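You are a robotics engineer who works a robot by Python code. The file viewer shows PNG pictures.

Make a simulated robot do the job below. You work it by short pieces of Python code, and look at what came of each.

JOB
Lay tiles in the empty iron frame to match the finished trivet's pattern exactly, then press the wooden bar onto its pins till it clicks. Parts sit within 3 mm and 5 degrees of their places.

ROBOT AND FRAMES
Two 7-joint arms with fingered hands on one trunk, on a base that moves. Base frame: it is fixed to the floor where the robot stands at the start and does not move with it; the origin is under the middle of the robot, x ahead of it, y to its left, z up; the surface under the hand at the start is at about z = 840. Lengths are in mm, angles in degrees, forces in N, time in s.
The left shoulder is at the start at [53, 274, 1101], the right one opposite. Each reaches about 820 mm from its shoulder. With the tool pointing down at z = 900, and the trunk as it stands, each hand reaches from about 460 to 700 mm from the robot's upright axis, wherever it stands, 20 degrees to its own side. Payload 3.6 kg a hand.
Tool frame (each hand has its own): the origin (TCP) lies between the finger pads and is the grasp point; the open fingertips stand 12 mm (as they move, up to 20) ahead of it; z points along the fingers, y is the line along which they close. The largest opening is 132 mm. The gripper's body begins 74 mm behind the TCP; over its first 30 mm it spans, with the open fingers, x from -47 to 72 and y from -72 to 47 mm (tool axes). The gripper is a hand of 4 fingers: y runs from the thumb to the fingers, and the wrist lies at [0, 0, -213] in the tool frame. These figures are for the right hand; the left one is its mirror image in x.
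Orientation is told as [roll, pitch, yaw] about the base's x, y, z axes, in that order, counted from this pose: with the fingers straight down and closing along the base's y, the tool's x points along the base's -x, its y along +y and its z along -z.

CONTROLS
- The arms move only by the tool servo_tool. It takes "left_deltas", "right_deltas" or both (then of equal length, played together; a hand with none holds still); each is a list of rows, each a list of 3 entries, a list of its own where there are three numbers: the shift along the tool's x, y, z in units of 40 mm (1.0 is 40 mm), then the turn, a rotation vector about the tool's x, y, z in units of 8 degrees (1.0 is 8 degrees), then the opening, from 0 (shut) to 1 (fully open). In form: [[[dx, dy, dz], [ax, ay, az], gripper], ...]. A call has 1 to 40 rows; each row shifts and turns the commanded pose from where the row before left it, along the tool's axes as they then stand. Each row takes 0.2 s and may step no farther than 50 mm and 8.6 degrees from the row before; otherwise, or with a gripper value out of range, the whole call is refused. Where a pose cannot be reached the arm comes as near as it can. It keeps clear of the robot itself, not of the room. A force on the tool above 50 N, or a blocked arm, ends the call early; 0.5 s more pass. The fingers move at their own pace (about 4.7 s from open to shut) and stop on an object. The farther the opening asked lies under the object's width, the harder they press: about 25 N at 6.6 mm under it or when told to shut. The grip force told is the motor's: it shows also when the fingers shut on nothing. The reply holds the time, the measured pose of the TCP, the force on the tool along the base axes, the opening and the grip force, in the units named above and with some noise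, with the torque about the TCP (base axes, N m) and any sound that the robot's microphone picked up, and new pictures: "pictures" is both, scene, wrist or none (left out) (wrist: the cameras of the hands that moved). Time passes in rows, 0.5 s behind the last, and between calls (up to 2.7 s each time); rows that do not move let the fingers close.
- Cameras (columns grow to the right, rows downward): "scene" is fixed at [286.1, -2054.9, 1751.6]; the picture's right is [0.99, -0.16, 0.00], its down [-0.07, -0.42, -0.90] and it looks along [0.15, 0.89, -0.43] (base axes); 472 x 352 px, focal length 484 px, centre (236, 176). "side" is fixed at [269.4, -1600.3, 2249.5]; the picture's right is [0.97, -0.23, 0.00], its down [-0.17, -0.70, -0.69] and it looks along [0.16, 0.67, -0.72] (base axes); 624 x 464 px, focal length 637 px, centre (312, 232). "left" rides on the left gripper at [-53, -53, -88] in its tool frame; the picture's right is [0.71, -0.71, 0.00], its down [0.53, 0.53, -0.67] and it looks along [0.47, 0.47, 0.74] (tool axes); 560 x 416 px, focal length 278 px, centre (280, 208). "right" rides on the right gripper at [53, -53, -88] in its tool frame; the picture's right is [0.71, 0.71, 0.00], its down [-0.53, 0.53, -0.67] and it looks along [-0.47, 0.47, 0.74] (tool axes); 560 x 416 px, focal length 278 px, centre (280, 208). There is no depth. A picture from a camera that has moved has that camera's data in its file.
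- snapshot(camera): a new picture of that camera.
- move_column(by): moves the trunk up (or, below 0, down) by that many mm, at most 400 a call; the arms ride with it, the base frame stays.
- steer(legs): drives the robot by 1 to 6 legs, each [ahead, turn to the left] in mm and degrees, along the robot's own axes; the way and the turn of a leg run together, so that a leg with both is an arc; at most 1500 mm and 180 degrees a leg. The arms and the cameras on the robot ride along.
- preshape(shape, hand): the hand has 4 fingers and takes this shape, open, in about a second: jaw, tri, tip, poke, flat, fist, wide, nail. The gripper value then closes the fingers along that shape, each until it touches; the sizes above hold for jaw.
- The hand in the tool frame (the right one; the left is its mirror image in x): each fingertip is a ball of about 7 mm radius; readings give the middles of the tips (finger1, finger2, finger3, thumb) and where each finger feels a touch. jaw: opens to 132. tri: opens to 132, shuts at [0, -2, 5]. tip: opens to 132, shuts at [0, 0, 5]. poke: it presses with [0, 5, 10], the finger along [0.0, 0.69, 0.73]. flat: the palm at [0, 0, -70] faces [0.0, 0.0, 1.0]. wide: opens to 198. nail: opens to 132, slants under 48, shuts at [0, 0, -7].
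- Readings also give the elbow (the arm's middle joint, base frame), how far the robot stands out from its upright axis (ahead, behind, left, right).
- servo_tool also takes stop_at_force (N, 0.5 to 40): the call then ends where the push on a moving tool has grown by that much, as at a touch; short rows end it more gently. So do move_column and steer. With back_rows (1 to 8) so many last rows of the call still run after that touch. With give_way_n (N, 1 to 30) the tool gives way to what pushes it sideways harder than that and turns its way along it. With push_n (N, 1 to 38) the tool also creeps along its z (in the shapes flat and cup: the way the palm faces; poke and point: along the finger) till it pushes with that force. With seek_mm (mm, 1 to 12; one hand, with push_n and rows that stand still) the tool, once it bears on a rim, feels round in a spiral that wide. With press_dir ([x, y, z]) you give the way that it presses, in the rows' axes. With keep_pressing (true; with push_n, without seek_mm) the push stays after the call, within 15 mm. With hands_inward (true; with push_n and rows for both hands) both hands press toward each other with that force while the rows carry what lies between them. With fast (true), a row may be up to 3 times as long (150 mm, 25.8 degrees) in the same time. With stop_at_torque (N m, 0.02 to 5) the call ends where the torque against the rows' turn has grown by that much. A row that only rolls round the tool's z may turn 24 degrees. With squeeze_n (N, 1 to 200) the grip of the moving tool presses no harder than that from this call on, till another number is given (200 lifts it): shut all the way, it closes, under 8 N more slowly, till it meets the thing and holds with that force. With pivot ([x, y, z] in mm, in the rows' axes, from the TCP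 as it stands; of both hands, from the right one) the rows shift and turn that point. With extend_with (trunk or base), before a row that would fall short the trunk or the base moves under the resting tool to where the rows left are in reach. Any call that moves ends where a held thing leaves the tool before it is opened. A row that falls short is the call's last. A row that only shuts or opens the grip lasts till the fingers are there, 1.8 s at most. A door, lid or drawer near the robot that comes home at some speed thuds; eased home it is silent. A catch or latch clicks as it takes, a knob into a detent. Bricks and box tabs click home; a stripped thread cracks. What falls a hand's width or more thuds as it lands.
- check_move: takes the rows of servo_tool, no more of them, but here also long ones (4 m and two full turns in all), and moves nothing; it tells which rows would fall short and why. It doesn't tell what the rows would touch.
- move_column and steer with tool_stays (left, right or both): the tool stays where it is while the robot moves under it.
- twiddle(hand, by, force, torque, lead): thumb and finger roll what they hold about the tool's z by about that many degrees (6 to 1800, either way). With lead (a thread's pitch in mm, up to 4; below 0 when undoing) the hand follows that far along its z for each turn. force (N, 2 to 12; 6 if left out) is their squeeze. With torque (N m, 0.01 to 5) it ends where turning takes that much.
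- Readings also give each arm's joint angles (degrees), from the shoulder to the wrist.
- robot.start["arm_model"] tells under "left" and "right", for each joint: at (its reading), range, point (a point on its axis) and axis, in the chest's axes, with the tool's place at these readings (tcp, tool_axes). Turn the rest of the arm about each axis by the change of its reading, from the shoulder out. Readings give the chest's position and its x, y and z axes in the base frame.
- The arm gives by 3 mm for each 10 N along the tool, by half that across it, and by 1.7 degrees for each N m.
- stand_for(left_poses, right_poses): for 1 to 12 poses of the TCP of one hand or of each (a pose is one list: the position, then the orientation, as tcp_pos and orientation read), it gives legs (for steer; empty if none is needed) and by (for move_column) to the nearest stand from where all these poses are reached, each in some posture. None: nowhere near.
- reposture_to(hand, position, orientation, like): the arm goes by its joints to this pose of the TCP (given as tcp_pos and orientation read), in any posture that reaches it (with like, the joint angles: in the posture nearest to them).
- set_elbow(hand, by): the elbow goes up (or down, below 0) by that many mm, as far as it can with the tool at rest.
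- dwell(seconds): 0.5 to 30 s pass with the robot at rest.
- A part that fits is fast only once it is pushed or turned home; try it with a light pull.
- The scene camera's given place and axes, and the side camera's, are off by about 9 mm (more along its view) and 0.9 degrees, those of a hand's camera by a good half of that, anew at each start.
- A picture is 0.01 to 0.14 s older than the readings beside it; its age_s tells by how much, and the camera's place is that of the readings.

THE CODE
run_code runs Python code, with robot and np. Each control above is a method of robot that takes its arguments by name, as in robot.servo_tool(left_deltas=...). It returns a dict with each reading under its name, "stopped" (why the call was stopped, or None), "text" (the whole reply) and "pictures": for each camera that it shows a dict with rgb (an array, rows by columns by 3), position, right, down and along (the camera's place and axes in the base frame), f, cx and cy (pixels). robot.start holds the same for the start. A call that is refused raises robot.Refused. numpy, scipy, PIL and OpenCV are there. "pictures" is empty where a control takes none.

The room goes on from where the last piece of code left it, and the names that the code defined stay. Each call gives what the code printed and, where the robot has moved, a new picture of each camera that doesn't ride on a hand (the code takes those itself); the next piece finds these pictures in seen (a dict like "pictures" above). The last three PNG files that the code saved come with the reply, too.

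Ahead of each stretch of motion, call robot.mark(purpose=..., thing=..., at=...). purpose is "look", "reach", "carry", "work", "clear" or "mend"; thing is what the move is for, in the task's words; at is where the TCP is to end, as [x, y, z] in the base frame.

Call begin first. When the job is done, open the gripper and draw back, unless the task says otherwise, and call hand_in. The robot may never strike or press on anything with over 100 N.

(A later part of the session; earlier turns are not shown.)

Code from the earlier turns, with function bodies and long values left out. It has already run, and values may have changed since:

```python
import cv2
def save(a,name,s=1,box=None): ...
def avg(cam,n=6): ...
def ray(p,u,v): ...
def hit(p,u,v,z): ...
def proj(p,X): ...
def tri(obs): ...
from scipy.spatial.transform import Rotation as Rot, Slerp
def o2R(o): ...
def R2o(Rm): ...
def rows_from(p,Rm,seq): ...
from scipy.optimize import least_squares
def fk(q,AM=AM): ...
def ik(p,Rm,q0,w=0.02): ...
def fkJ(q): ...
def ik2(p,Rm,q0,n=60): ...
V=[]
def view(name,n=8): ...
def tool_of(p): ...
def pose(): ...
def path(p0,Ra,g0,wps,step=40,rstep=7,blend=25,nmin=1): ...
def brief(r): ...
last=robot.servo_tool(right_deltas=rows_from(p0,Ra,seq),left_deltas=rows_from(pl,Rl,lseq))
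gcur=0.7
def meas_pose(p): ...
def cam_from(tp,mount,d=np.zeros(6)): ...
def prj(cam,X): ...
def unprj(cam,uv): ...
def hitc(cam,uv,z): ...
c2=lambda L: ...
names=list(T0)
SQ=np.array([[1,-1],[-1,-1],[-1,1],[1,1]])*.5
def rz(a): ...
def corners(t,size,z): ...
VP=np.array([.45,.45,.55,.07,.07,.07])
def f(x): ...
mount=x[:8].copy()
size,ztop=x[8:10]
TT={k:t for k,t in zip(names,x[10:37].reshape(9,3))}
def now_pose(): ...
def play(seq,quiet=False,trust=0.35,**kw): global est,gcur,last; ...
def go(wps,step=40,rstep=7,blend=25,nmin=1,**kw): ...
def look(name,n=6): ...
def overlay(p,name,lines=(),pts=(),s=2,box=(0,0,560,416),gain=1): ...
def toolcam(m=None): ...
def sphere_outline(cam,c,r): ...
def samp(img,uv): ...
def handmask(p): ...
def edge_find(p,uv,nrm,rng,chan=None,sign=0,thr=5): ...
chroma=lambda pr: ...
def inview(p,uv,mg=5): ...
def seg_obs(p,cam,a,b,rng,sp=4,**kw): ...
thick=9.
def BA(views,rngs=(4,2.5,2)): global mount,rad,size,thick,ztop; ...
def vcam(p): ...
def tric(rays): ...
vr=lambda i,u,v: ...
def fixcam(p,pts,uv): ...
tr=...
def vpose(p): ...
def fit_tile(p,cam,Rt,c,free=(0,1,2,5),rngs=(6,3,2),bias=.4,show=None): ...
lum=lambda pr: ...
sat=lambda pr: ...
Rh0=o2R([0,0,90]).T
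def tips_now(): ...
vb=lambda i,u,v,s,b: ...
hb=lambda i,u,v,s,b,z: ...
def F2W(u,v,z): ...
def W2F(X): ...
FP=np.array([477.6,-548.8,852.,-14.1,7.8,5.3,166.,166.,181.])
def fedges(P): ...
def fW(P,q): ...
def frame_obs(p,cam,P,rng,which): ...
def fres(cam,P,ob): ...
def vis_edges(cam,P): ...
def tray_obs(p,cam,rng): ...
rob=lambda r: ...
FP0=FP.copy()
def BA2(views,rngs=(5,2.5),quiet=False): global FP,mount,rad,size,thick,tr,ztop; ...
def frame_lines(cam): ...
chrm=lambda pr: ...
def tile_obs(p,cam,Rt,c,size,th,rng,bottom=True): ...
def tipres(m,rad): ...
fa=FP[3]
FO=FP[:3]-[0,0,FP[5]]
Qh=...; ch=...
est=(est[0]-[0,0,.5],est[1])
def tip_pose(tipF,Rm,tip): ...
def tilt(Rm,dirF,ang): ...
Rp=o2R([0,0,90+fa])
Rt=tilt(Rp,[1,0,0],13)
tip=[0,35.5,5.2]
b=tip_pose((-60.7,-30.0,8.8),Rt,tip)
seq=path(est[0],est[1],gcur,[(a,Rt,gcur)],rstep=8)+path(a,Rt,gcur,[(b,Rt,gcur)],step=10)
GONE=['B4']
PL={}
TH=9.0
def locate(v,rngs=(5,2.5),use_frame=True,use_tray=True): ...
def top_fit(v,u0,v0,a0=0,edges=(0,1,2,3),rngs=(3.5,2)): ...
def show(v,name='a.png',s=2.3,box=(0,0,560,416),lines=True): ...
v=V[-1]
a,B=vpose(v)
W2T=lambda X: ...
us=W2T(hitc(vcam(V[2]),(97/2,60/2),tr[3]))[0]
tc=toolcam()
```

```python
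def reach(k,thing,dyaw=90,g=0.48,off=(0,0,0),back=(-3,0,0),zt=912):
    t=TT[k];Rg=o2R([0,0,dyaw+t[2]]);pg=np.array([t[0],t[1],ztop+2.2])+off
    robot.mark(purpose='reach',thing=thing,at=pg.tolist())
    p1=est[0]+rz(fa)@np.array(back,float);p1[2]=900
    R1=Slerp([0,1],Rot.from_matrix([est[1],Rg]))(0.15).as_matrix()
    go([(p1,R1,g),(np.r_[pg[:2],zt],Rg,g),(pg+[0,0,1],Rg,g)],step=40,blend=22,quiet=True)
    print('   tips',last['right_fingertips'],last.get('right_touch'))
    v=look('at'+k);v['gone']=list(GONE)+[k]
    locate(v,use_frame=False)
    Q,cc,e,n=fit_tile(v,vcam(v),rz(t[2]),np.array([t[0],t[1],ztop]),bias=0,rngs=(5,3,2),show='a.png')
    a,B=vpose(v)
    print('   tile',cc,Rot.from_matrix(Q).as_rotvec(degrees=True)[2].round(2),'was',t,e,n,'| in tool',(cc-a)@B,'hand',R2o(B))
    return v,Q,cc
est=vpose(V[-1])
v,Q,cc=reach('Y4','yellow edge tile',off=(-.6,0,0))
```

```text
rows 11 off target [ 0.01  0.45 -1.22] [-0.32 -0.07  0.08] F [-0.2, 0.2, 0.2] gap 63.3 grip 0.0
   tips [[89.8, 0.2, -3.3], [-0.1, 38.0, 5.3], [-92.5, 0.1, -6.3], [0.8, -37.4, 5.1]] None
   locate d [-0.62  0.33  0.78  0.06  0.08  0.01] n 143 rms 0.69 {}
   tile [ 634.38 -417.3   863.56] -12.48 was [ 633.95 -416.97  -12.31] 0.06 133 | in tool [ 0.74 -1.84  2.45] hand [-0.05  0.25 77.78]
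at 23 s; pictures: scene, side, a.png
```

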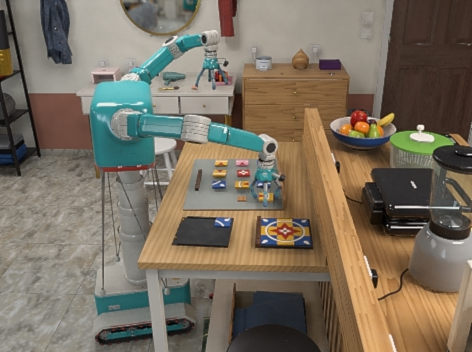

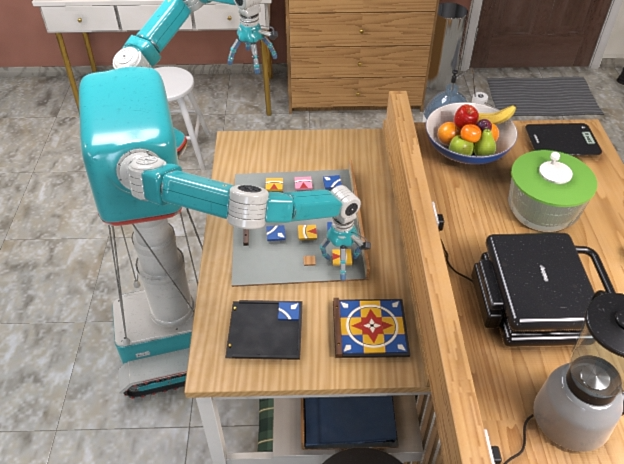

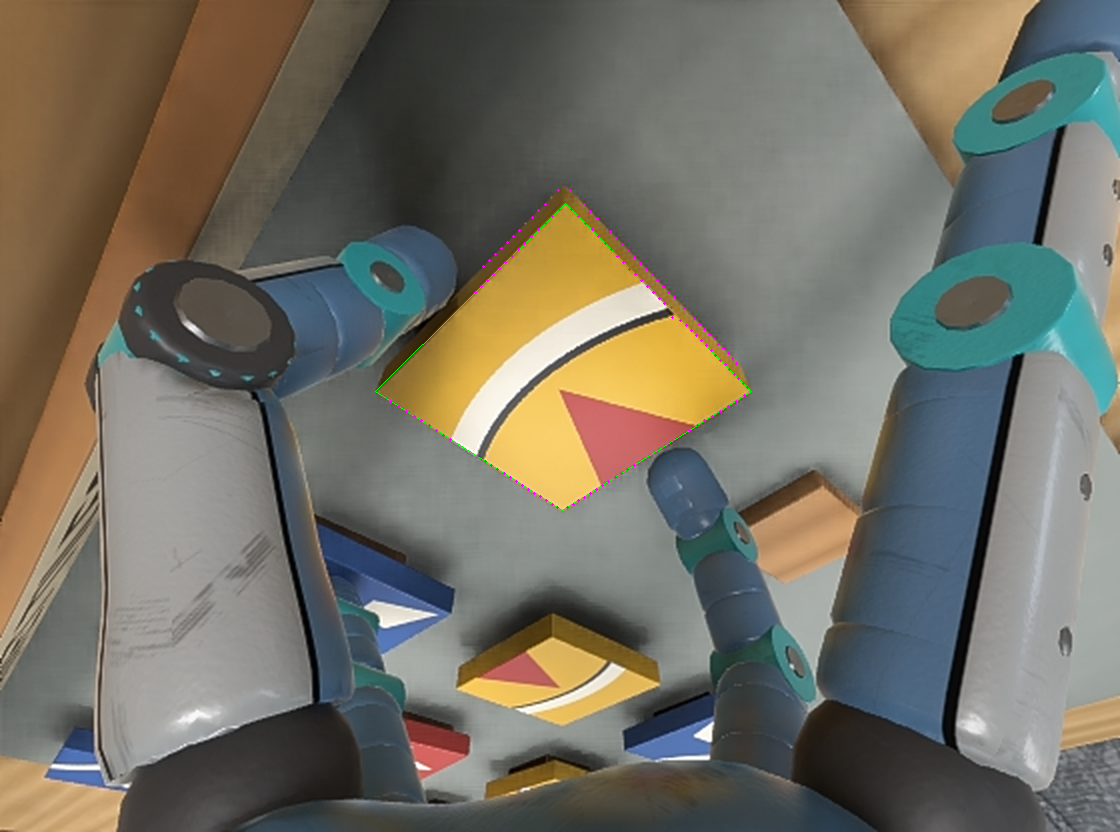

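```python
def pick_carry(k,thing,v,Q,cc,uv,dyaw=90,zh=29,via=None,depth=2.2):
    global est
    est=vpose(v);ang=Rot.from_matrix(Q).as_rotvec(degrees=True)[2]
    Rg=o2R([0,0,dyaw+ang]);pg=cc-Rg@[0.3,0.3,depth]
    robot.mark(purpose='reach',thing=thing,at=pg.tolist())
    play([(pg,Rg,gcur),(pg,Rg,0.3)],squeeze_n=12,quiet=True)
    print('   tips',last['right_fingertips'],last.get('right_touch'))
    if not 48<last['right_finger_gap']<56: raise RuntimeError('grip?')
    Rp=o2R([0,0,dyaw+fa]);tg=F2W(uv[0],uv[1],zh)
    robot.mark(purpose='carry',thing=thing,at=F2W(uv[0],uv[1],13).tolist())
    GONE.append(k)
    w=[(np.r_[est[0][:2],902],est[1],0.3)]
    if via is not None: w.append((np.r_[via,905],Slerp([0,1],Rot.from_matrix([Rg,Rp]))(0.5).as_matrix(),0.3))
    go(w+[(np.r_[tg[:2],898],Rp,0.3),(tg,Rp,0.3)],step=40,blend=20,quiet=True)
    return held_look(k)
def held_look(k,name='over'):
    global est,Qh,ch
    print('   tips',last['right_fingertips'],last.get('right_touch'))
    v=look(name+k);v['gone']=list(GONE)
    Qh,ch,e,n=fit_tile(v,toolcam(),Rh0,np.array([0.3,0.3,2.0]),free=range(6),bias=0,rngs=(4,2.5,2))
    print('   in hand',ch,Rot.from_matrix(Qh@Rh0.T).as_rotvec(degrees=True),e,n)
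    v['mask']=handmask(v)
    X=np.array([np.r_[q*(size+3),z] for q in SQ for z in (0,-10)])@Qh.T+ch
    cv2.fillConvexPoly(v['mask'],cv2.convexHull(prj(toolcam(),X).astype(np.int32)),1)
    of=locate(v,use_tray=False);a,B=vpose(v);est=(a,B)
    rv=Rot.from_matrix(rz(fa).T@B@Qh).as_euler('zyx',degrees=True)
    print('   tcp F',W2F(a),'tile F',W2F(a+B@ch),'yaw,pitch,roll',rv)
    v['draw']=[(prj(toolcam(),(np.c_[SQ*size,np.zeros(4)]@Qh.T+ch)[[0,1,2,3,0]]),[o[2] for o in of])]
    show(v);return v
v=pick_carry('Y4','yellow edge tile',v,Q,cc,(-45.5,-84))
```

```text
rows 2 off target [ 0.04 -0.93  0.63] [ 0.25 -0.14  0.22] F [-0.3, 1.1, -0.4] gap 52.4 grip 12.1
   tips [[86.1, 0.9, -1.7], [-0.4, 32.9, 3.9], [-89.1, 0.3, -3.0], [0.2, -31.6, 5.1]] [None, [0.0, 27.9, 4.9], [-89.1, -0.5, 3.1], [0.6, -27.0, 5.4]]
   rows 12 off target [ 0.29 -0.82  0.66] [0.3  0.13 0.12] F [-0.3, 0.3, 0.4] gap 52.4 grip 11.9
   tips [[75.6, 0.3, 2.5], [-0.4, 32.9, 3.9], [-75.8, 0.0, 3.5], [0.2, -31.6, 5.1]] [None, [0.1, 28.5, 5.4], None, [0.2, -27.3, 5.3]]
   in hand [-0.18  0.26  1.54] [-0.46  0.29  0.1 ] 0.08 123
   locate d [-0.34  0.15  0.83  0.03  0.01  0.01] n 137 rms 0.28 {'lf': (21, -0.04), 'ri': (5, -0.07), 'bi': (28, 0.33), 'lo': (23, 0.13), 'fr': (2, -0.18), 'li': (24, -0.0), 'bo': (28, -0.12)}
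   tcp F [-45.39 -84.66  30.49] tile F [-45.66 -84.48  28.95] yaw,pitch,roll [0.04 0.68 0.  ]
at 27 s; pictures: scene, side, a.png
```

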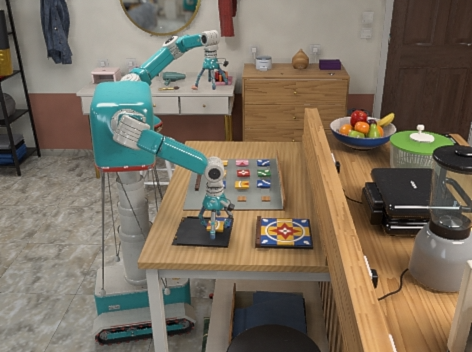

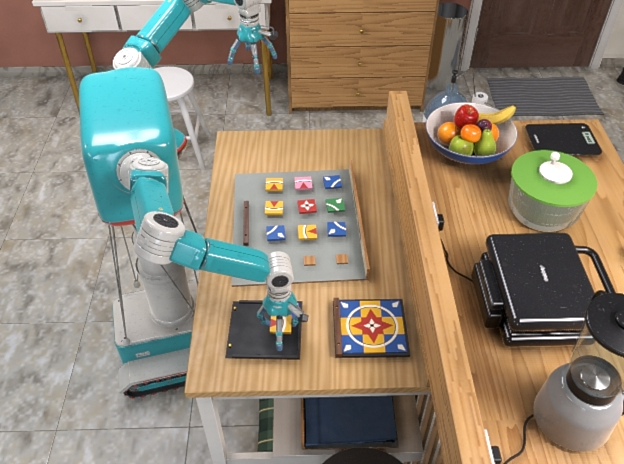

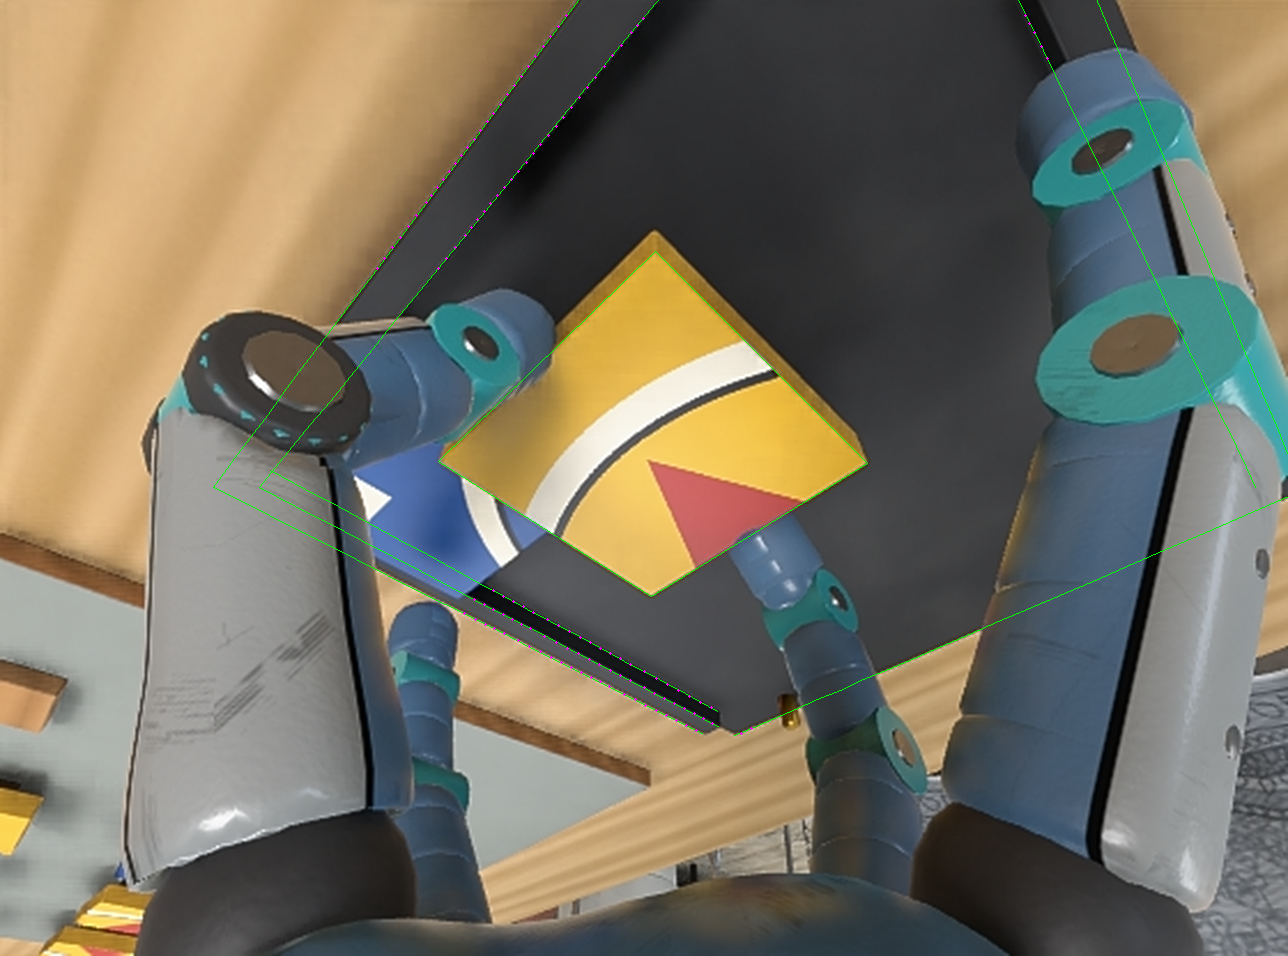

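```python
def set_down(k,thing,uv,dyaw=90,z=12.9,step=14):
    Rp=o2R([0,0,dyaw+fa])
    yaw=Rot.from_matrix(rz(fa).T@Rp@Qh).as_euler('zyx',degrees=True)[0];yaw=(yaw+45)%90-45
    Rp=rz(-yaw)@Rp
    pp=F2W(uv[0],uv[1],0)-Rp@ch;pp[2]=FO[2]+z
    robot.mark(purpose='carry',thing=thing,at=pp.tolist())
    w=[(pp,Rp,gcur)]
    if np.linalg.norm((pp-est[0])[:2])>1.0 and est[0][2]-pp[2]>13: w=[(pp+[0,0,11],Rp,gcur)]+w
    go(w,step=step,blend=4,stop_at_force=4,quiet=True)
    return held_look(k,'down')
v=set_down('Y4','yellow edge tile',(-65,-83.6))
```

```text
rows 5 off target [-0.62 -0.55 -0.92] [-0.4  -0.11  0.13] F [-1.1, -0.4, 1.9] gap 52.4 grip 12.2
   tips [[75.6, 0.3, 2.5], [0.3, 31.8, 4.6], [-75.8, 0.0, 3.5], [0.2, -31.6, 5.1]] [None, [-0.1, 27.6, 6.3], None, [0.0, -26.7, 5.6]]
   in hand [-0.15  0.15  1.39] [-0.56  0.35  0.07] 0.08 120
   locate d [-0.19  0.15  0.89  0.02 -0.01 -0.04] n 117 rms 0.24 {'lf': (20, -0.09), 'bi': (26, -0.12), 'lo': (16, 0.16), 'fr': (5, -0.03), 'li': (19, 0.01), 'bo': (25, 0.12)}
   tcp F [-65.42 -84.37  12.87] tile F [-65.56 -84.23  11.48] yaw,pitch,roll [ 0.11  0.35 -0.7 ]
at 29 s; pictures: scene, side, a.png
```

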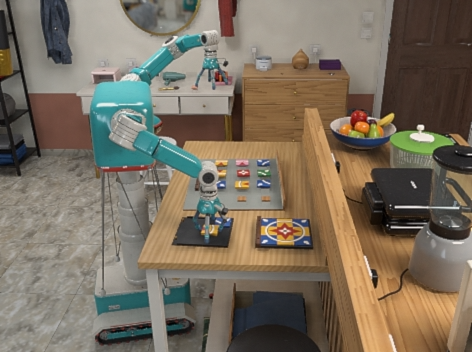

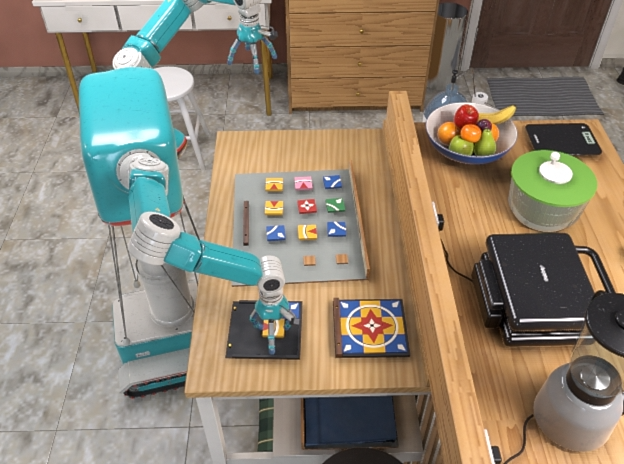

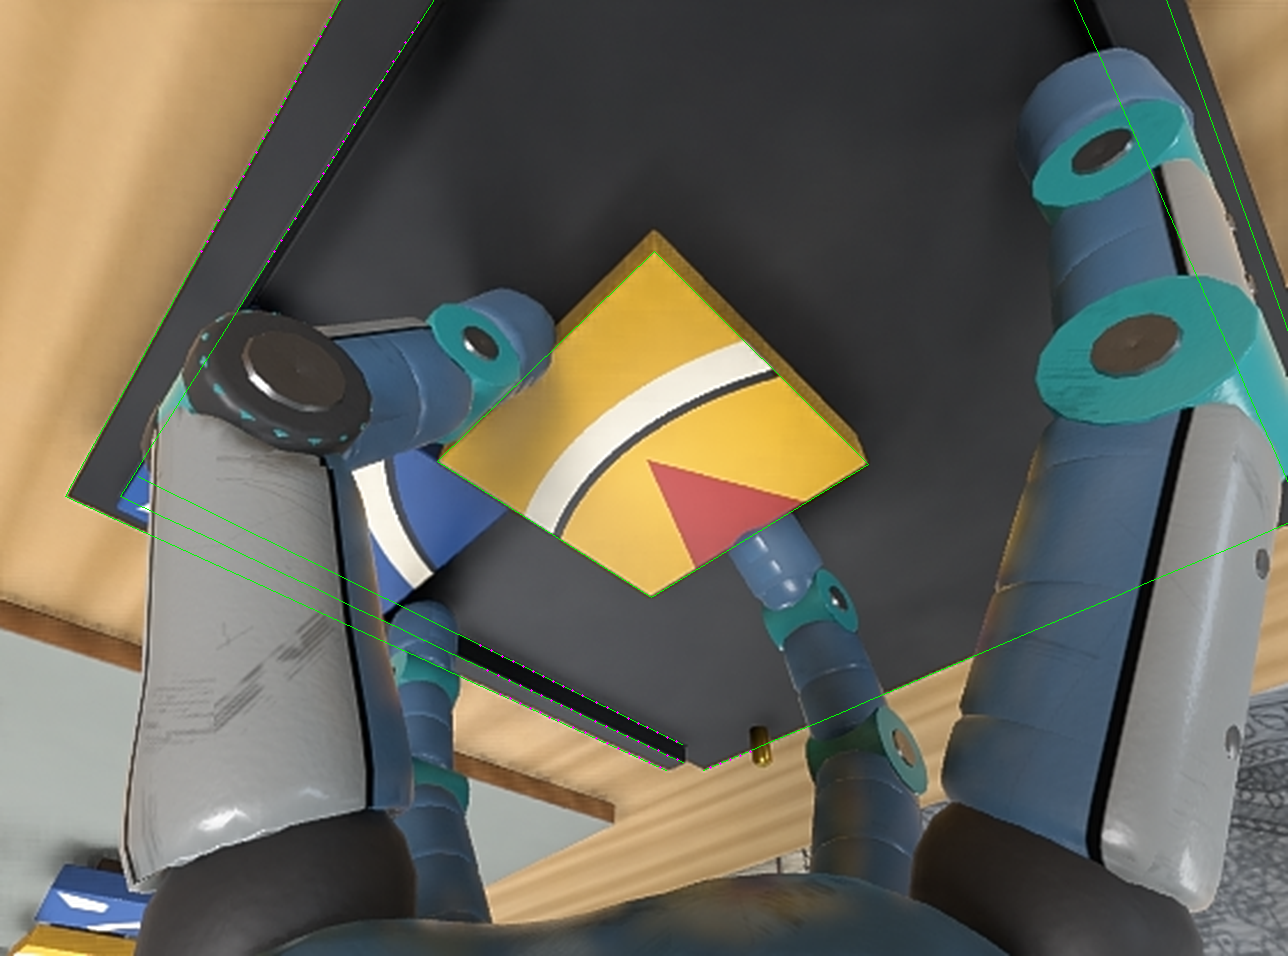

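```python
FP[6]=FP0[6]=169.6
_fe=fedges
def fedges(P):
    E=_fe(P);E['rf']=((0,-P[6],-P[5]),(-P[7],-P[6],-P[5]));return E
for p in V[-2:]:
    cam=vcam(p);print(p['name'])
    for row in (2,8,14):
        pr=p['rgb'][row,430:530].mean(-1);g=np.abs(np.diff(pr))
        idx=[i for i in range(1,len(g)-1) if g[i]>6 and g[i]>=g[i-1] and g[i]>g[i+1]]
        for i in idx:
            c=430+.5+(g[i-1:i+2]@np.arange(i-1,i+2))/g[i-1:i+2].sum()
            print('   ',row,round(c,1),'top',W2F(hitc(cam,(c,row),FO[2]+6))[:2],'floor',W2F(hitc(cam,(c,row),FO[2]))[:2])
# finished trivet from views 0,1
zt=FO[2]+9
for i,L in [(1,[(461,82),(295,260),(152,413),(866,191),(890,205),(1008,175),(968,190)]),(0,[(248,630),(114,776),(386,484),(74,197),(250,1088)])]:
    X=np.array([hb(i,u,v_,7,(0,0),zt) for u,v_ in L]);print(X,np.linalg.norm(X[0]-X[1]),np.linalg.norm(X[2]-X[3]),np.linalg.norm(X[0]-X[2]),np.linalg.norm(X[1]-X[2]))
def ortho(p,org,ang,ur,vr_,z,s=6,side=False):
    U,Vv=np.meshgrid(np.arange(ur[0],ur[1],1/s),np.arange(vr_[1],vr_[0],-1/s))
    X=np.stack([U,Vv,0*U],-1)@rz(ang).T+[org[0],org[1],z]
    uv=proj(p,X)-.5 if side else prj(vcam(p),X)
    return cv2.remap(p['rgb'].astype(np.float32),uv[...,0].astype(np.float32),uv[...,1].astype(np.float32),cv2.INTER_CUBIC).clip(0,255)
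save(ortho(V[1],(650,-665),-13,(-110,100),(-30,100),zt),'a.png')
save(ortho(V[0],(650,-665),-13,(-110,100),(-60,100),zt),'b.png')
overlay(V[-1],'c.png',frame_lines(vcam(V[-1])),s=12,box=(260,295,360,350),gain=1.5)
```

```text
overY4
    2 443.5 top [ -36.27 -165.95] floor [ -38.71 -167.55]
    2 452.2 top [ -38.22 -167.91] floor [ -40.78 -169.62]
    2 486.0 top [ -45.9 -175.6] floor [ -48.88 -177.73]
    8 444.7 top [ -38.08 -165.54] floor [ -40.63 -167.12]
    8 446.5 top [ -38.51 -165.97] floor [ -41.08 -167.58]
    8 455.3 top [ -40.52 -167.98] floor [ -43.2  -169.69]
    8 486.7 top [ -47.71 -175.18] floor [ -50.79 -177.29]
    8 488.6 top [ -48.16 -175.63] floor [ -51.26 -177.77]
    14 447.9 top [ -40.43 -165.61] floor [ -43.1 -167.2]
    14 449.3 top [ -40.74 -165.92] floor [ -43.43 -167.53]
    14 457.8 top [ -42.72 -167.9 ] floor [ -45.51 -169.61]
    14 490.7 top [ -50.36 -175.55] floor [ -53.57 -177.68]
downY4
    2 476.2 top [ -55.68 -167.58] floor [ -58.49 -169.66]
    2 516.0 top [ -63.34 -175.26] floor [ -66.64 -177.83]
    8 478.5 top [ -57.52 -167.53] floor [ -60.44 -169.61]
    8 517.9 top [ -65.19 -175.22] floor [ -68.61 -177.79]
    14 481.2 top [ -59.46 -167.55] floor [ -62.51 -169.62]
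    14 520.0 top [ -67.11 -175.22] floor [ -70.65 -177.79]
[[ 629.09 -633.92  855.28]
 [ 684.37 -645.55  855.28]
 [ 736.77 -656.61  855.28]
 [ 589.74 -572.78  855.28]
 [ 588.53 -568.43  855.28]
 [ 566.95 -555.02  855.28]
 [ 574.97 -559.14  855.28]] 56.48634943476916 169.24993226480038 110.048439347811 53.56209651437336
[[ 629.09 -634.4   855.28]
 [ 682.72 -645.76  855.28]
 [ 579.89 -623.55  855.28]
 [ 567.59 -677.62  855.28]
 [ 747.31 -603.35  855.28]] 54.811515608348024 55.446310717098406 50.390990454391606 105.20160188564962
at 29 s; pictures: a.png, b.png, c.png
```

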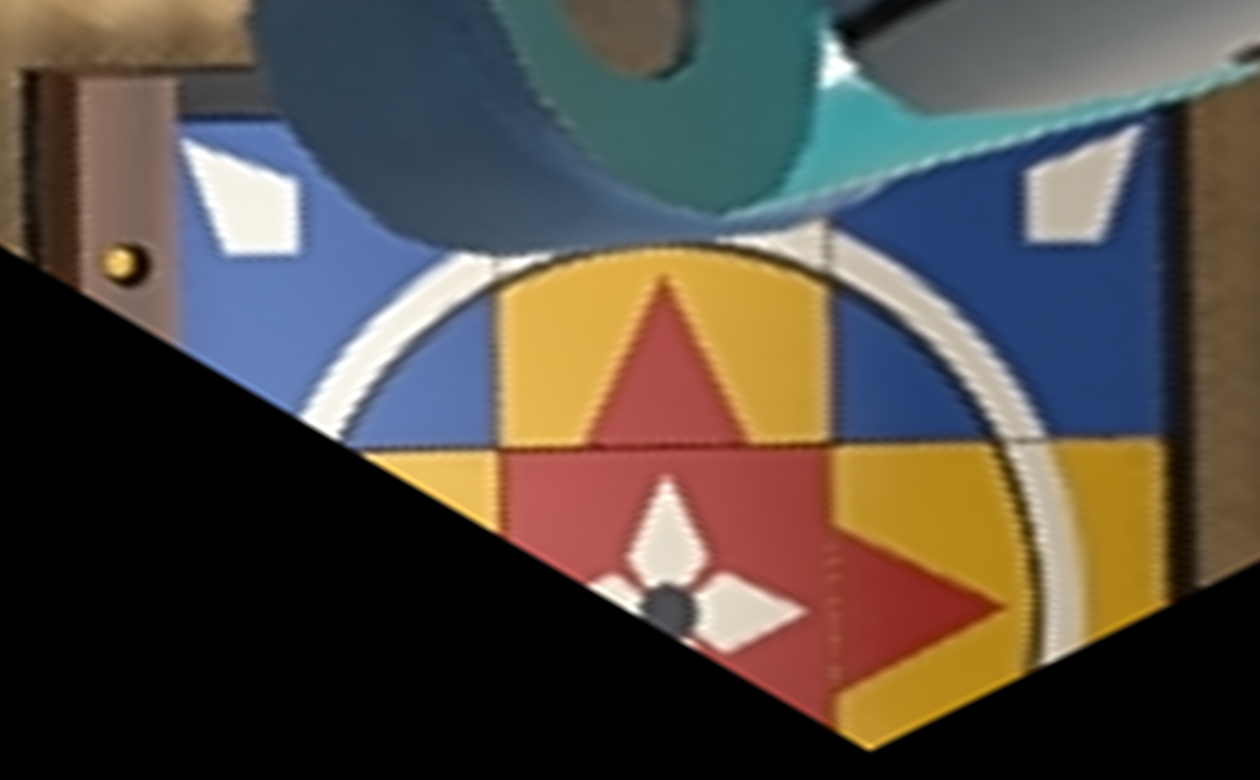

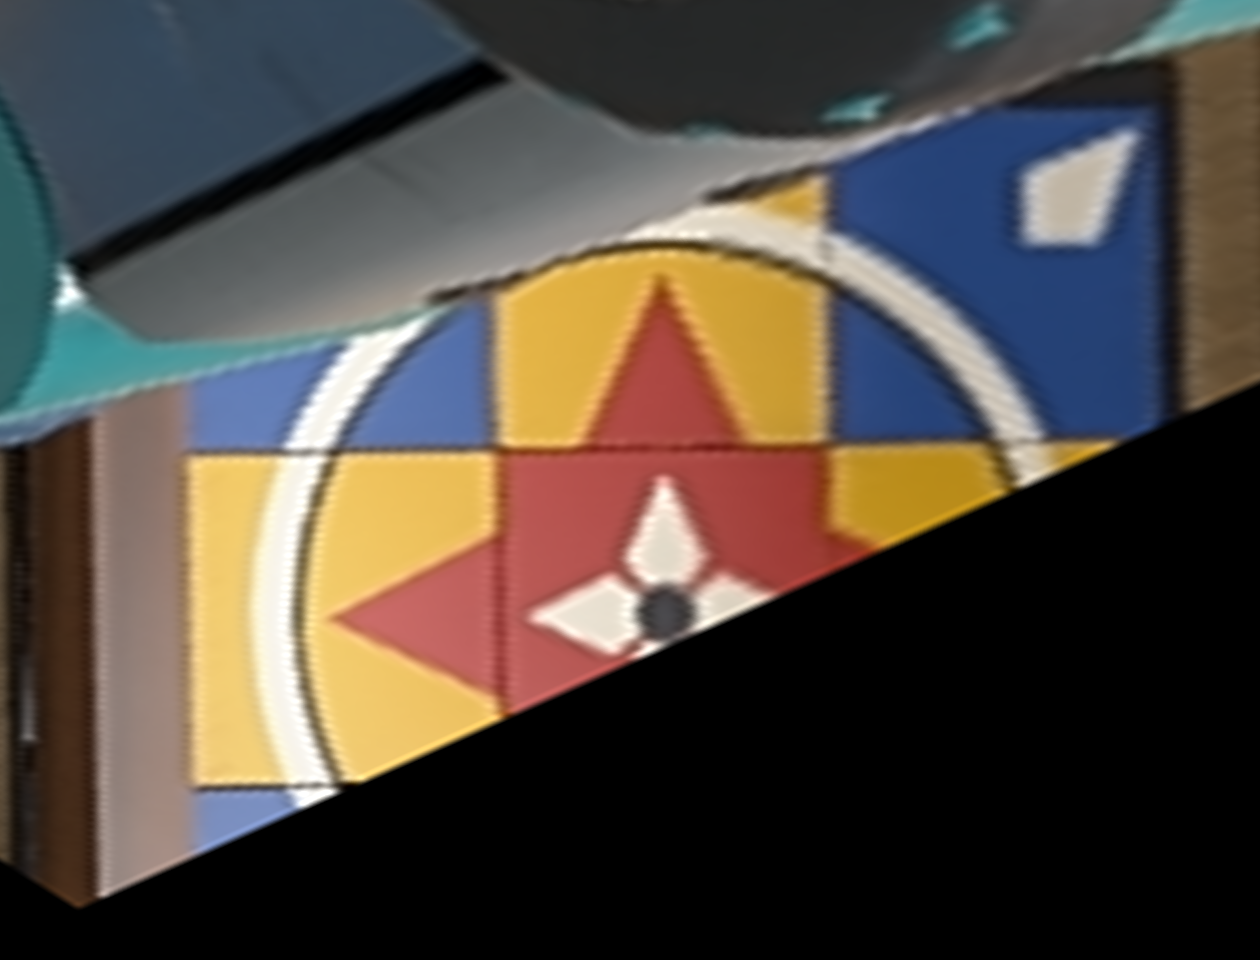

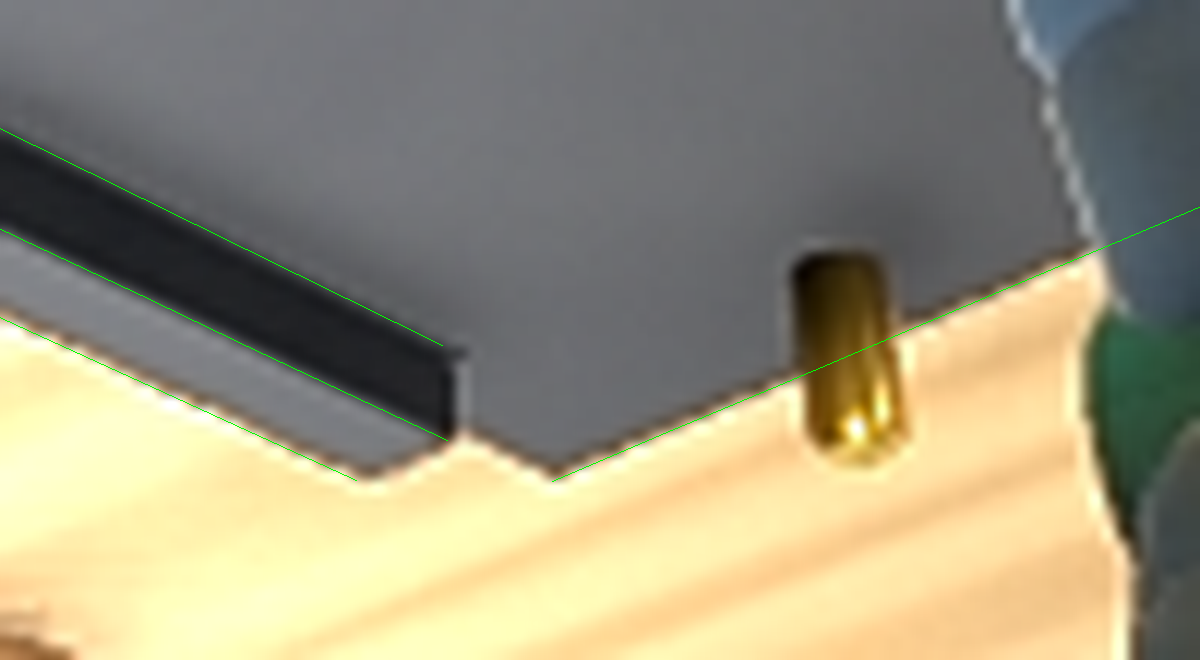

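```python
FP[6]=FP0[6]=167.6;FP[7]=166.6
def vis_edges(cam,P):
    c=(cam[0]-P[:3])@rz(P[3]);L=['bi','ri']
    if c[0]<P[4]+6: L.append('bo')
    if c[1]<P[4]+6: L.append('lo')
    if c[1]<-15: L+=['li','lf']
    if c[1]>-P[6]-P[4]-6: L.append('ro')
    if c[0]>-P[8]: L.append('fr')
    return L
def release(thing,g=0.45):
    robot.mark(purpose='carry',thing=thing,at=est[0].tolist())
    play([(est[0],est[1],g)],quiet=True,trust=0)
def push(k,thing,c0,c1,over=0.5,ang=14,dirF=(1,0,0),dyaw=90,tip=(0,35.7,5.2),edges=(0,1,2,3)):
    global est
    d=np.array(dirF[:2],float);c0=np.array(c0,float);c1=np.array(c1,float);m=(c1-c0)/((c1-c0)@d)
    Rt=tilt(o2R([0,0,dyaw+fa]),dirF,ang)
    a=tip_pose(np.r_[c0-m*size/2-d*8,8.9],Rt,tip);b=tip_pose(np.r_[c1-m*size/2-d*(5.7-over),8.9],Rt,tip)
    robot.mark(purpose='work',thing=thing,at=b.tolist())
    seq=path(est[0],est[1],gcur,[(a,Rt,gcur)],rstep=8)+path(a,Rt,gcur,[(b,Rt,gcur)],step=10)
    ck=robot.check_move(right_deltas=rows_from(est[0],est[1],seq))['text'].split('\n')[0]
    if 'every row' not in ck: raise RuntimeError(ck)
    play(seq,stop_at_force=6,quiet=True)
    print('   tips',last['right_fingertips'],last.get('right_touch'))
    v=look('push'+k);v['gone']=list(GONE);locate(v,use_tray=False);est=vpose(v)
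    x,inf=top_fit(v,*c1,edges=edges);PL[k]=x;print('   placed',k,x,inf,'finger',W2F(est[0]+est[1]@tip));show(v)
    return v
c0=W2F(est[0]+est[1]@ch)[:2]
release('yellow edge tile')
v=push('Y4','yellow edge tile',c0,(-27.6,-83.5))
```

```text
rows 1 off target [-0.23  0.56 -0.74] [0.02 0.02 0.04] F [0.9, -0.2, 1.1] gap 59.0 grip 0.1
   rows 11 off target [ 0.44 -1.01 -1.21] [ 0.24  0.07 -0.32] F [-0.7, 0.4, 0.6] gap 60.1 grip 0.1
   tips [[77.1, 0.2, 2.9], [0.4, 37.5, 5.2], [-79.0, 0.2, 3.0], [0.2, -35.5, 5.0]] [None, [-0.5, 31.0, 5.9], None, None]
   locate d [ 0.37  0.94  0.56  0.05 -0.    0.02] n 158 rms 0.29 {'lf': (25, -0.07), 'ro': (11, -0.01), 'ri': (2, 0.13), 'bi': (26, 0.21), 'lo': (28, 0.14), 'li': (25, -0.04), 'bo': (35, -0.11)}
   placed Y4 [-27.7  -83.37   0.19] {0: (32, 0.15), 1: (18, 0.43), 2: (26, 0.35), 3: (17, 0.34)} finger [-59.37 -83.66   8.32]
at 33 s; pictures: scene, side, a.png
```

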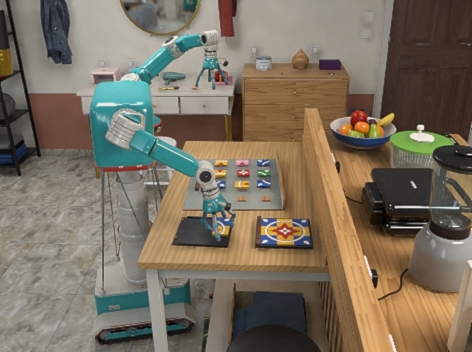

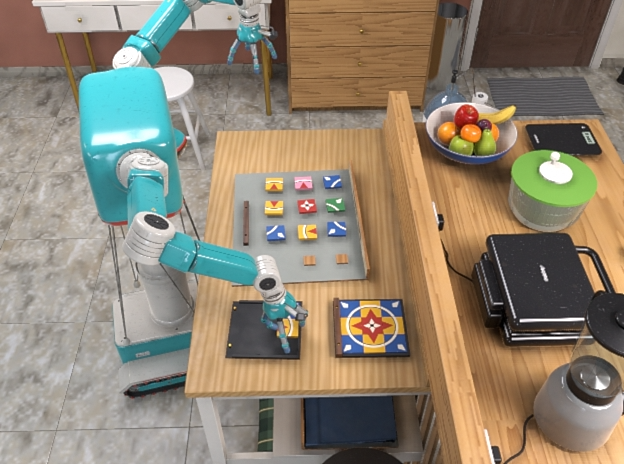

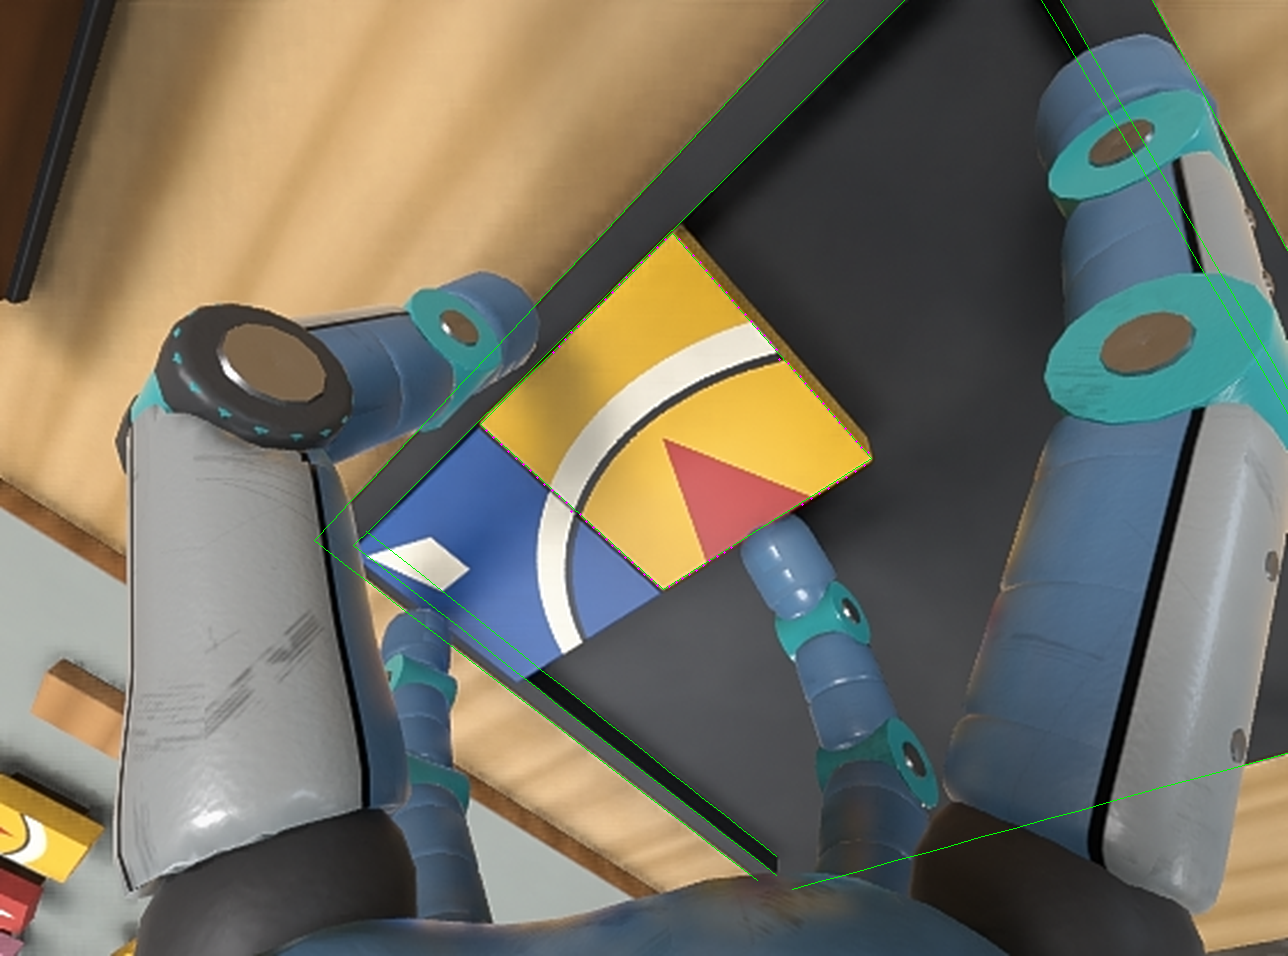

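```python
def reach(k,thing,dyaw=90,g=0.48,off=(0,0,0),back=(-3,0,0),zt=910,via=None):
    t=TT[k];Rg=o2R([0,0,dyaw+t[2]]);pg=np.array([t[0],t[1],ztop+2.2])+off
    robot.mark(purpose='reach',thing=thing,at=pg.tolist())
    p1=est[0]+rz(fa)@np.array(back,float);p1[2]=898
    sl=Slerp([0,1],Rot.from_matrix([est[1],Rg]))
    w=[(p1,sl(0.1).as_matrix(),g)]+([(np.r_[via,zt],sl(0.55).as_matrix(),g)] if via is not None else [])+[(np.r_[pg[:2],zt],Rg,g)]
    out=lambda:min(abs(last['right_fingertips'][i][0]) for i in (0,2))>88
    if not out():
        go(w+[(pg+[0,0,20],Rg,g)],step=40,blend=22,quiet=True);w=[]
        print('   tips',last['right_fingertips'],last.get('right_touch'))
        if not out(): raise RuntimeError('idle fingers still in')
    go(w+[(pg+[0,0,.6],Rg,g)],step=40 if w else 22,blend=22,quiet=True)
    return at_tile(k)
def at_tile(k):
    t=TT[k]
    print('   tips',last['right_fingertips'],last.get('right_touch'))
    v=look('at'+k);v['gone']=list(GONE)
    locate(v,use_frame=False)
    Q,cc,e,n=fit_tile(v,vcam(v),rz(t[2]),np.array([t[0],t[1],ztop]),bias=0,rngs=(5,3,2),show='a.png')
    a,B=vpose(v)
    print('   tile',cc,Rot.from_matrix(Q).as_rotvec(degrees=True)[2].round(2),'was',t,e,n,'| in tool',(cc-a)@B,'hand',R2o(B))
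    return v,Q,cc
v,Q,cc=reach('B2','blue corner tile')
```

```text
rows 13 off target [-1.39  0.63 -1.83] [-0.33  0.04  0.17] F [0.4, -0.3, -0.3] gap 63.1 grip 0.1
   tips [[95.8, 0.2, -9.2], [0.1, 36.7, 4.9], [-91.8, -0.4, -6.3], [0.8, -37.7, 5.7]] None
   rows 3 off target [ 0.35  0.66 -1.74] [-0.3   0.05  0.13] F [-0.2, -1.1, 1.1] gap 63.1 grip 0.2
   tips [[95.8, 0.2, -9.2], [0.1, 36.7, 4.9], [-91.8, -0.4, -6.3], [0.8, -37.7, 5.7]] None
   locate d [-0.97  0.15  0.48  0.04  0.03  0.06] n 236 rms 0.53 {}
   tile [ 464.14 -277.22  863.22] -7.45 was [ 464.16 -277.23   -7.45] 0.17 142 | in tool [ 0.71 -0.7   1.58] hand [ 0.04  0.26 82.74]
at 37 s; pictures: scene, side, a.png
```

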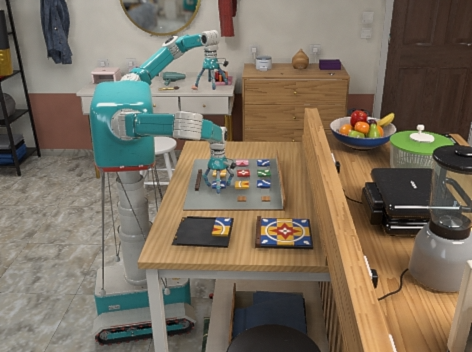

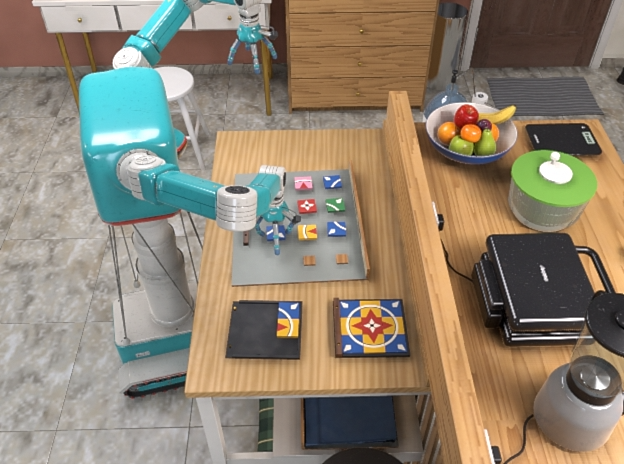

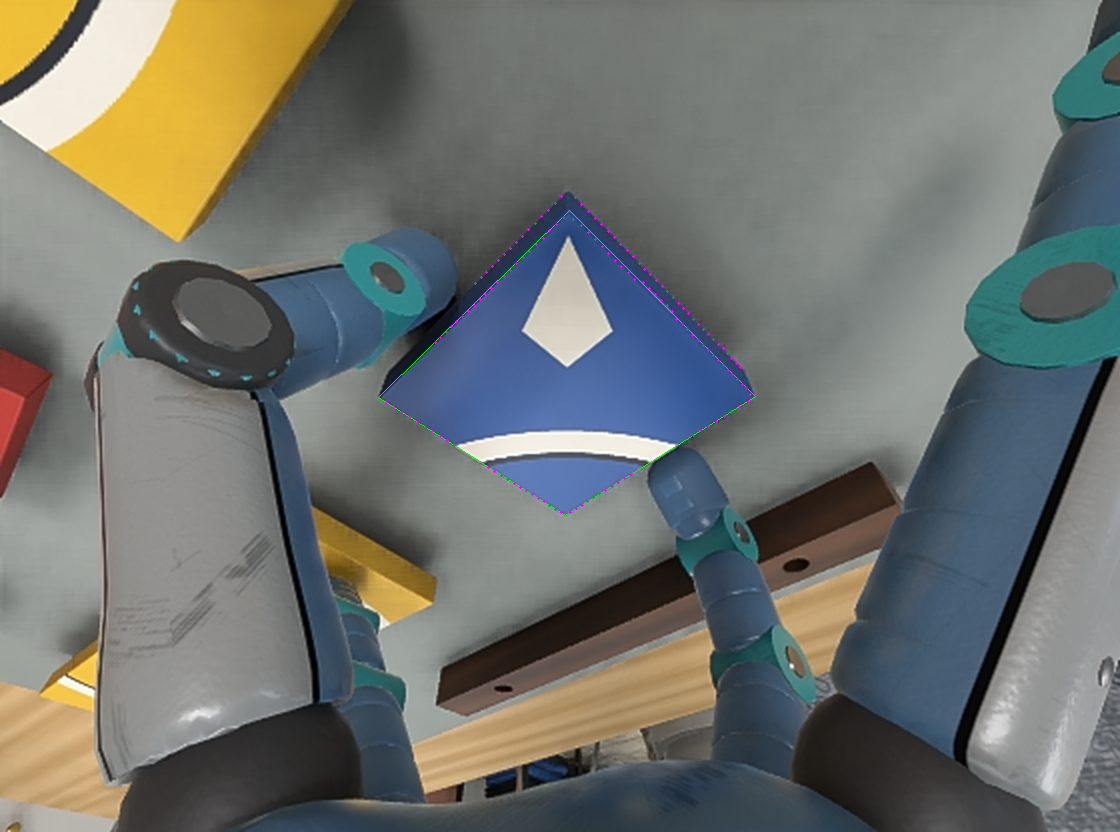

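```python
def pick_carry(k,thing,v,Q,cc,uv,dyaw=90,zh=23.5,via=None,depth=2.3,g=0.38,sq=8):
    global est
    est=vpose(v);ang=Rot.from_matrix(Q).as_rotvec(degrees=True)[2]
    Rg=o2R([0,0,dyaw+ang]);pg=cc-Rg@[0.3,0.3,depth]
    Rp=o2R([0,0,dyaw+fa]);tg=F2W(uv[0],uv[1],zh)
    w=[(np.r_[pg[:2],902],Rg,g)]
    if via is not None: w.append((np.r_[via,905],Slerp([0,1],Rot.from_matrix([Rg,Rp]))(0.5).as_matrix(),g))
    seq=[(pg,Rg,gcur),(pg,Rg,g)]+path(pg,Rg,g,w+[(np.r_[tg[:2],898],Rp,g),(tg,Rp,g)],step=40,blend=20)
    ck=robot.check_move(right_deltas=rows_from(est[0],est[1],seq))['text'].split('\n')[0]
    if 'every row' not in ck: raise RuntimeError(ck)
    robot.mark(purpose='carry',thing=thing,at=F2W(uv[0],uv[1],13).tolist())
    GONE.append(k)
    play(seq,squeeze_n=sq,quiet=True)
    return held_look(k)
v=pick_carry('B2','blue corner tile',v,Q,cc,(-65.5,-138.9))
```

```text
rows 16 off target [-1.39 -0.03 -1.36] [ 0.11 -0.52 -0.12] F [0.2, 0.7, -1.6] gap 51.7 grip 5.6
   tips [[76.2, -0.1, 4.6], [0.4, 31.3, 4.6], [-82.9, -0.1, 1.0], [0.3, -32.6, 5.1]] [None, [0.3, 26.8, 5.4], None, [0.1, -28.3, 5.5]]
   in hand [ 0.11 -0.52  1.6 ] [ 0.23  0.38 -0.3 ] 0.16 120
   locate d [ 0.06 -1.13  0.17  0.01  0.   -0.01] n 116 rms 0.29 {'lf': (8, -0.23), 'ri': (27, -0.02), 'bi': (25, -0.02), 'lo': (6, 0.12), 'fr': (13, 0.06), 'li': (6, 0.1), 'bo': (25, 0.03)}
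   tcp F [ -66.5  -140.35   22.3 ] tile F [ -65.97 -140.45   20.71] yaw,pitch,roll [ 0.17 -0.71 -0.14]
at 41 s; pictures: scene, side, a.png
```

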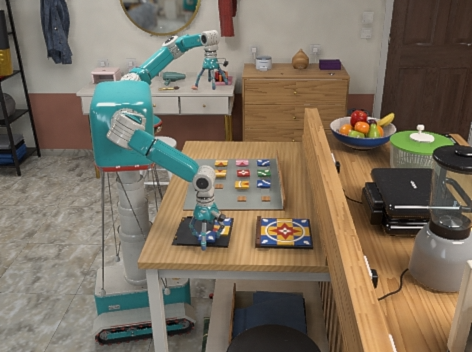

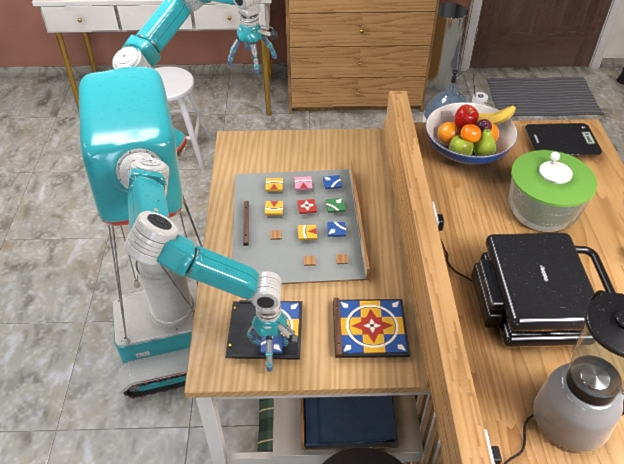

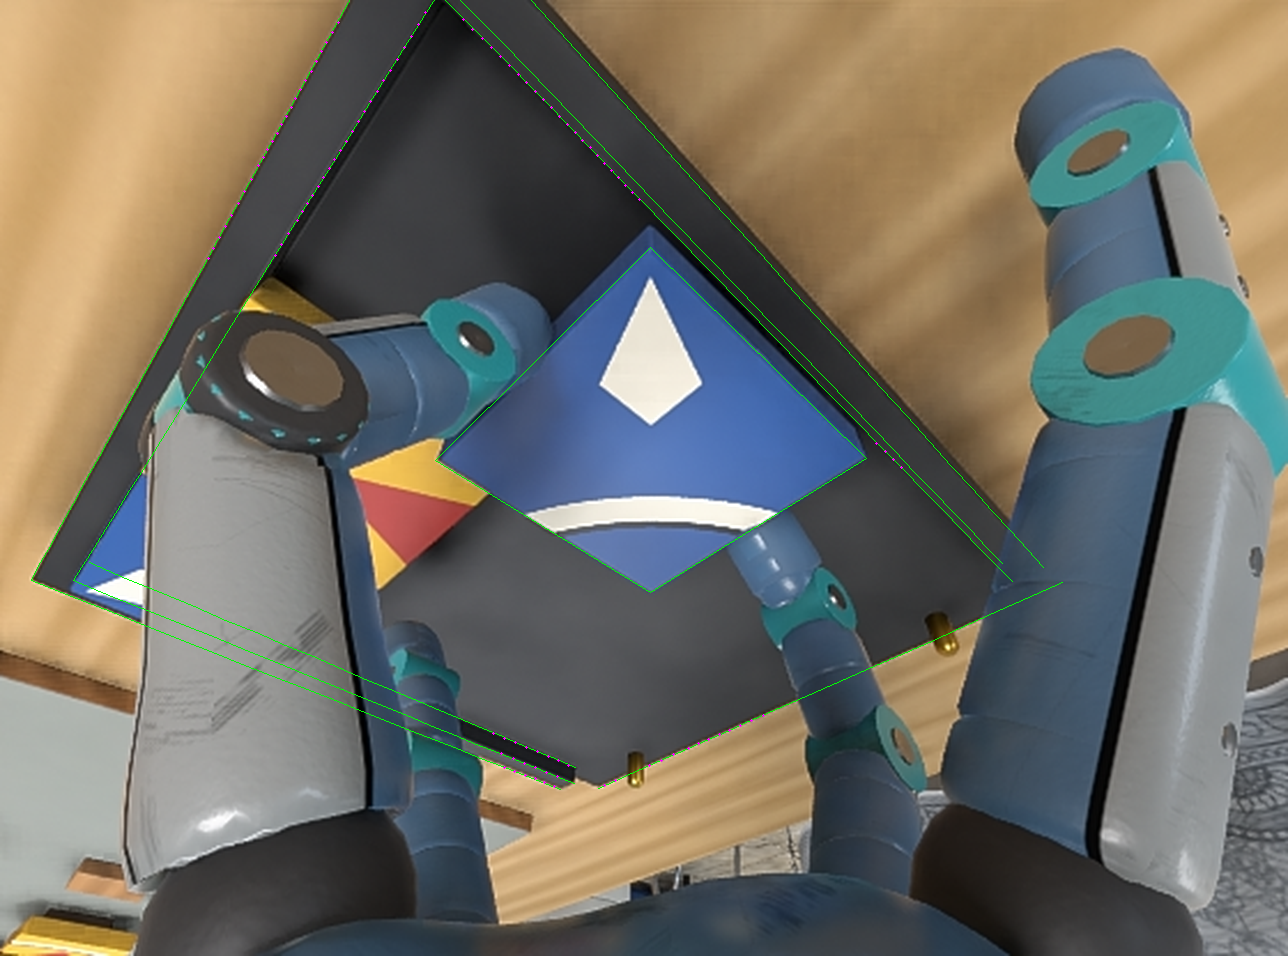

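```python
def placed_lines(cam):
    out=[]
    for k,x in PL.items():
        for z in (TH,):
            X=FO+(np.c_[SQ*size,np.zeros(4)][[0,1,2,3,0]]@rz(x[2]).T+[x[0],x[1],z])@rz(fa).T
            if ((X-cam[0])@cam[1])[:,2].min()>20: out.append(prj(cam,X))
    return out
v=V[-1];cam=vcam(v)
overlay(v,'a.png',frame_lines(cam)+placed_lines(cam),s=5.5,box=(85,0,310,160),gain=1.6)
for z,ch_ in ((TH,lum),(0,chrm)):
    o=seg_obs(v,cam,F2W(-.4,-110.75,z),F2W(-20,-110.75,z),2.5,sp=2,chan=ch_)
    print(z,np.array([W2F(hitc(cam,e,FO[2]+z))[1] for s_,e,n_ in o]))
```

```text
9.0 []
0 []
at 41 s; pictures: a.png
```

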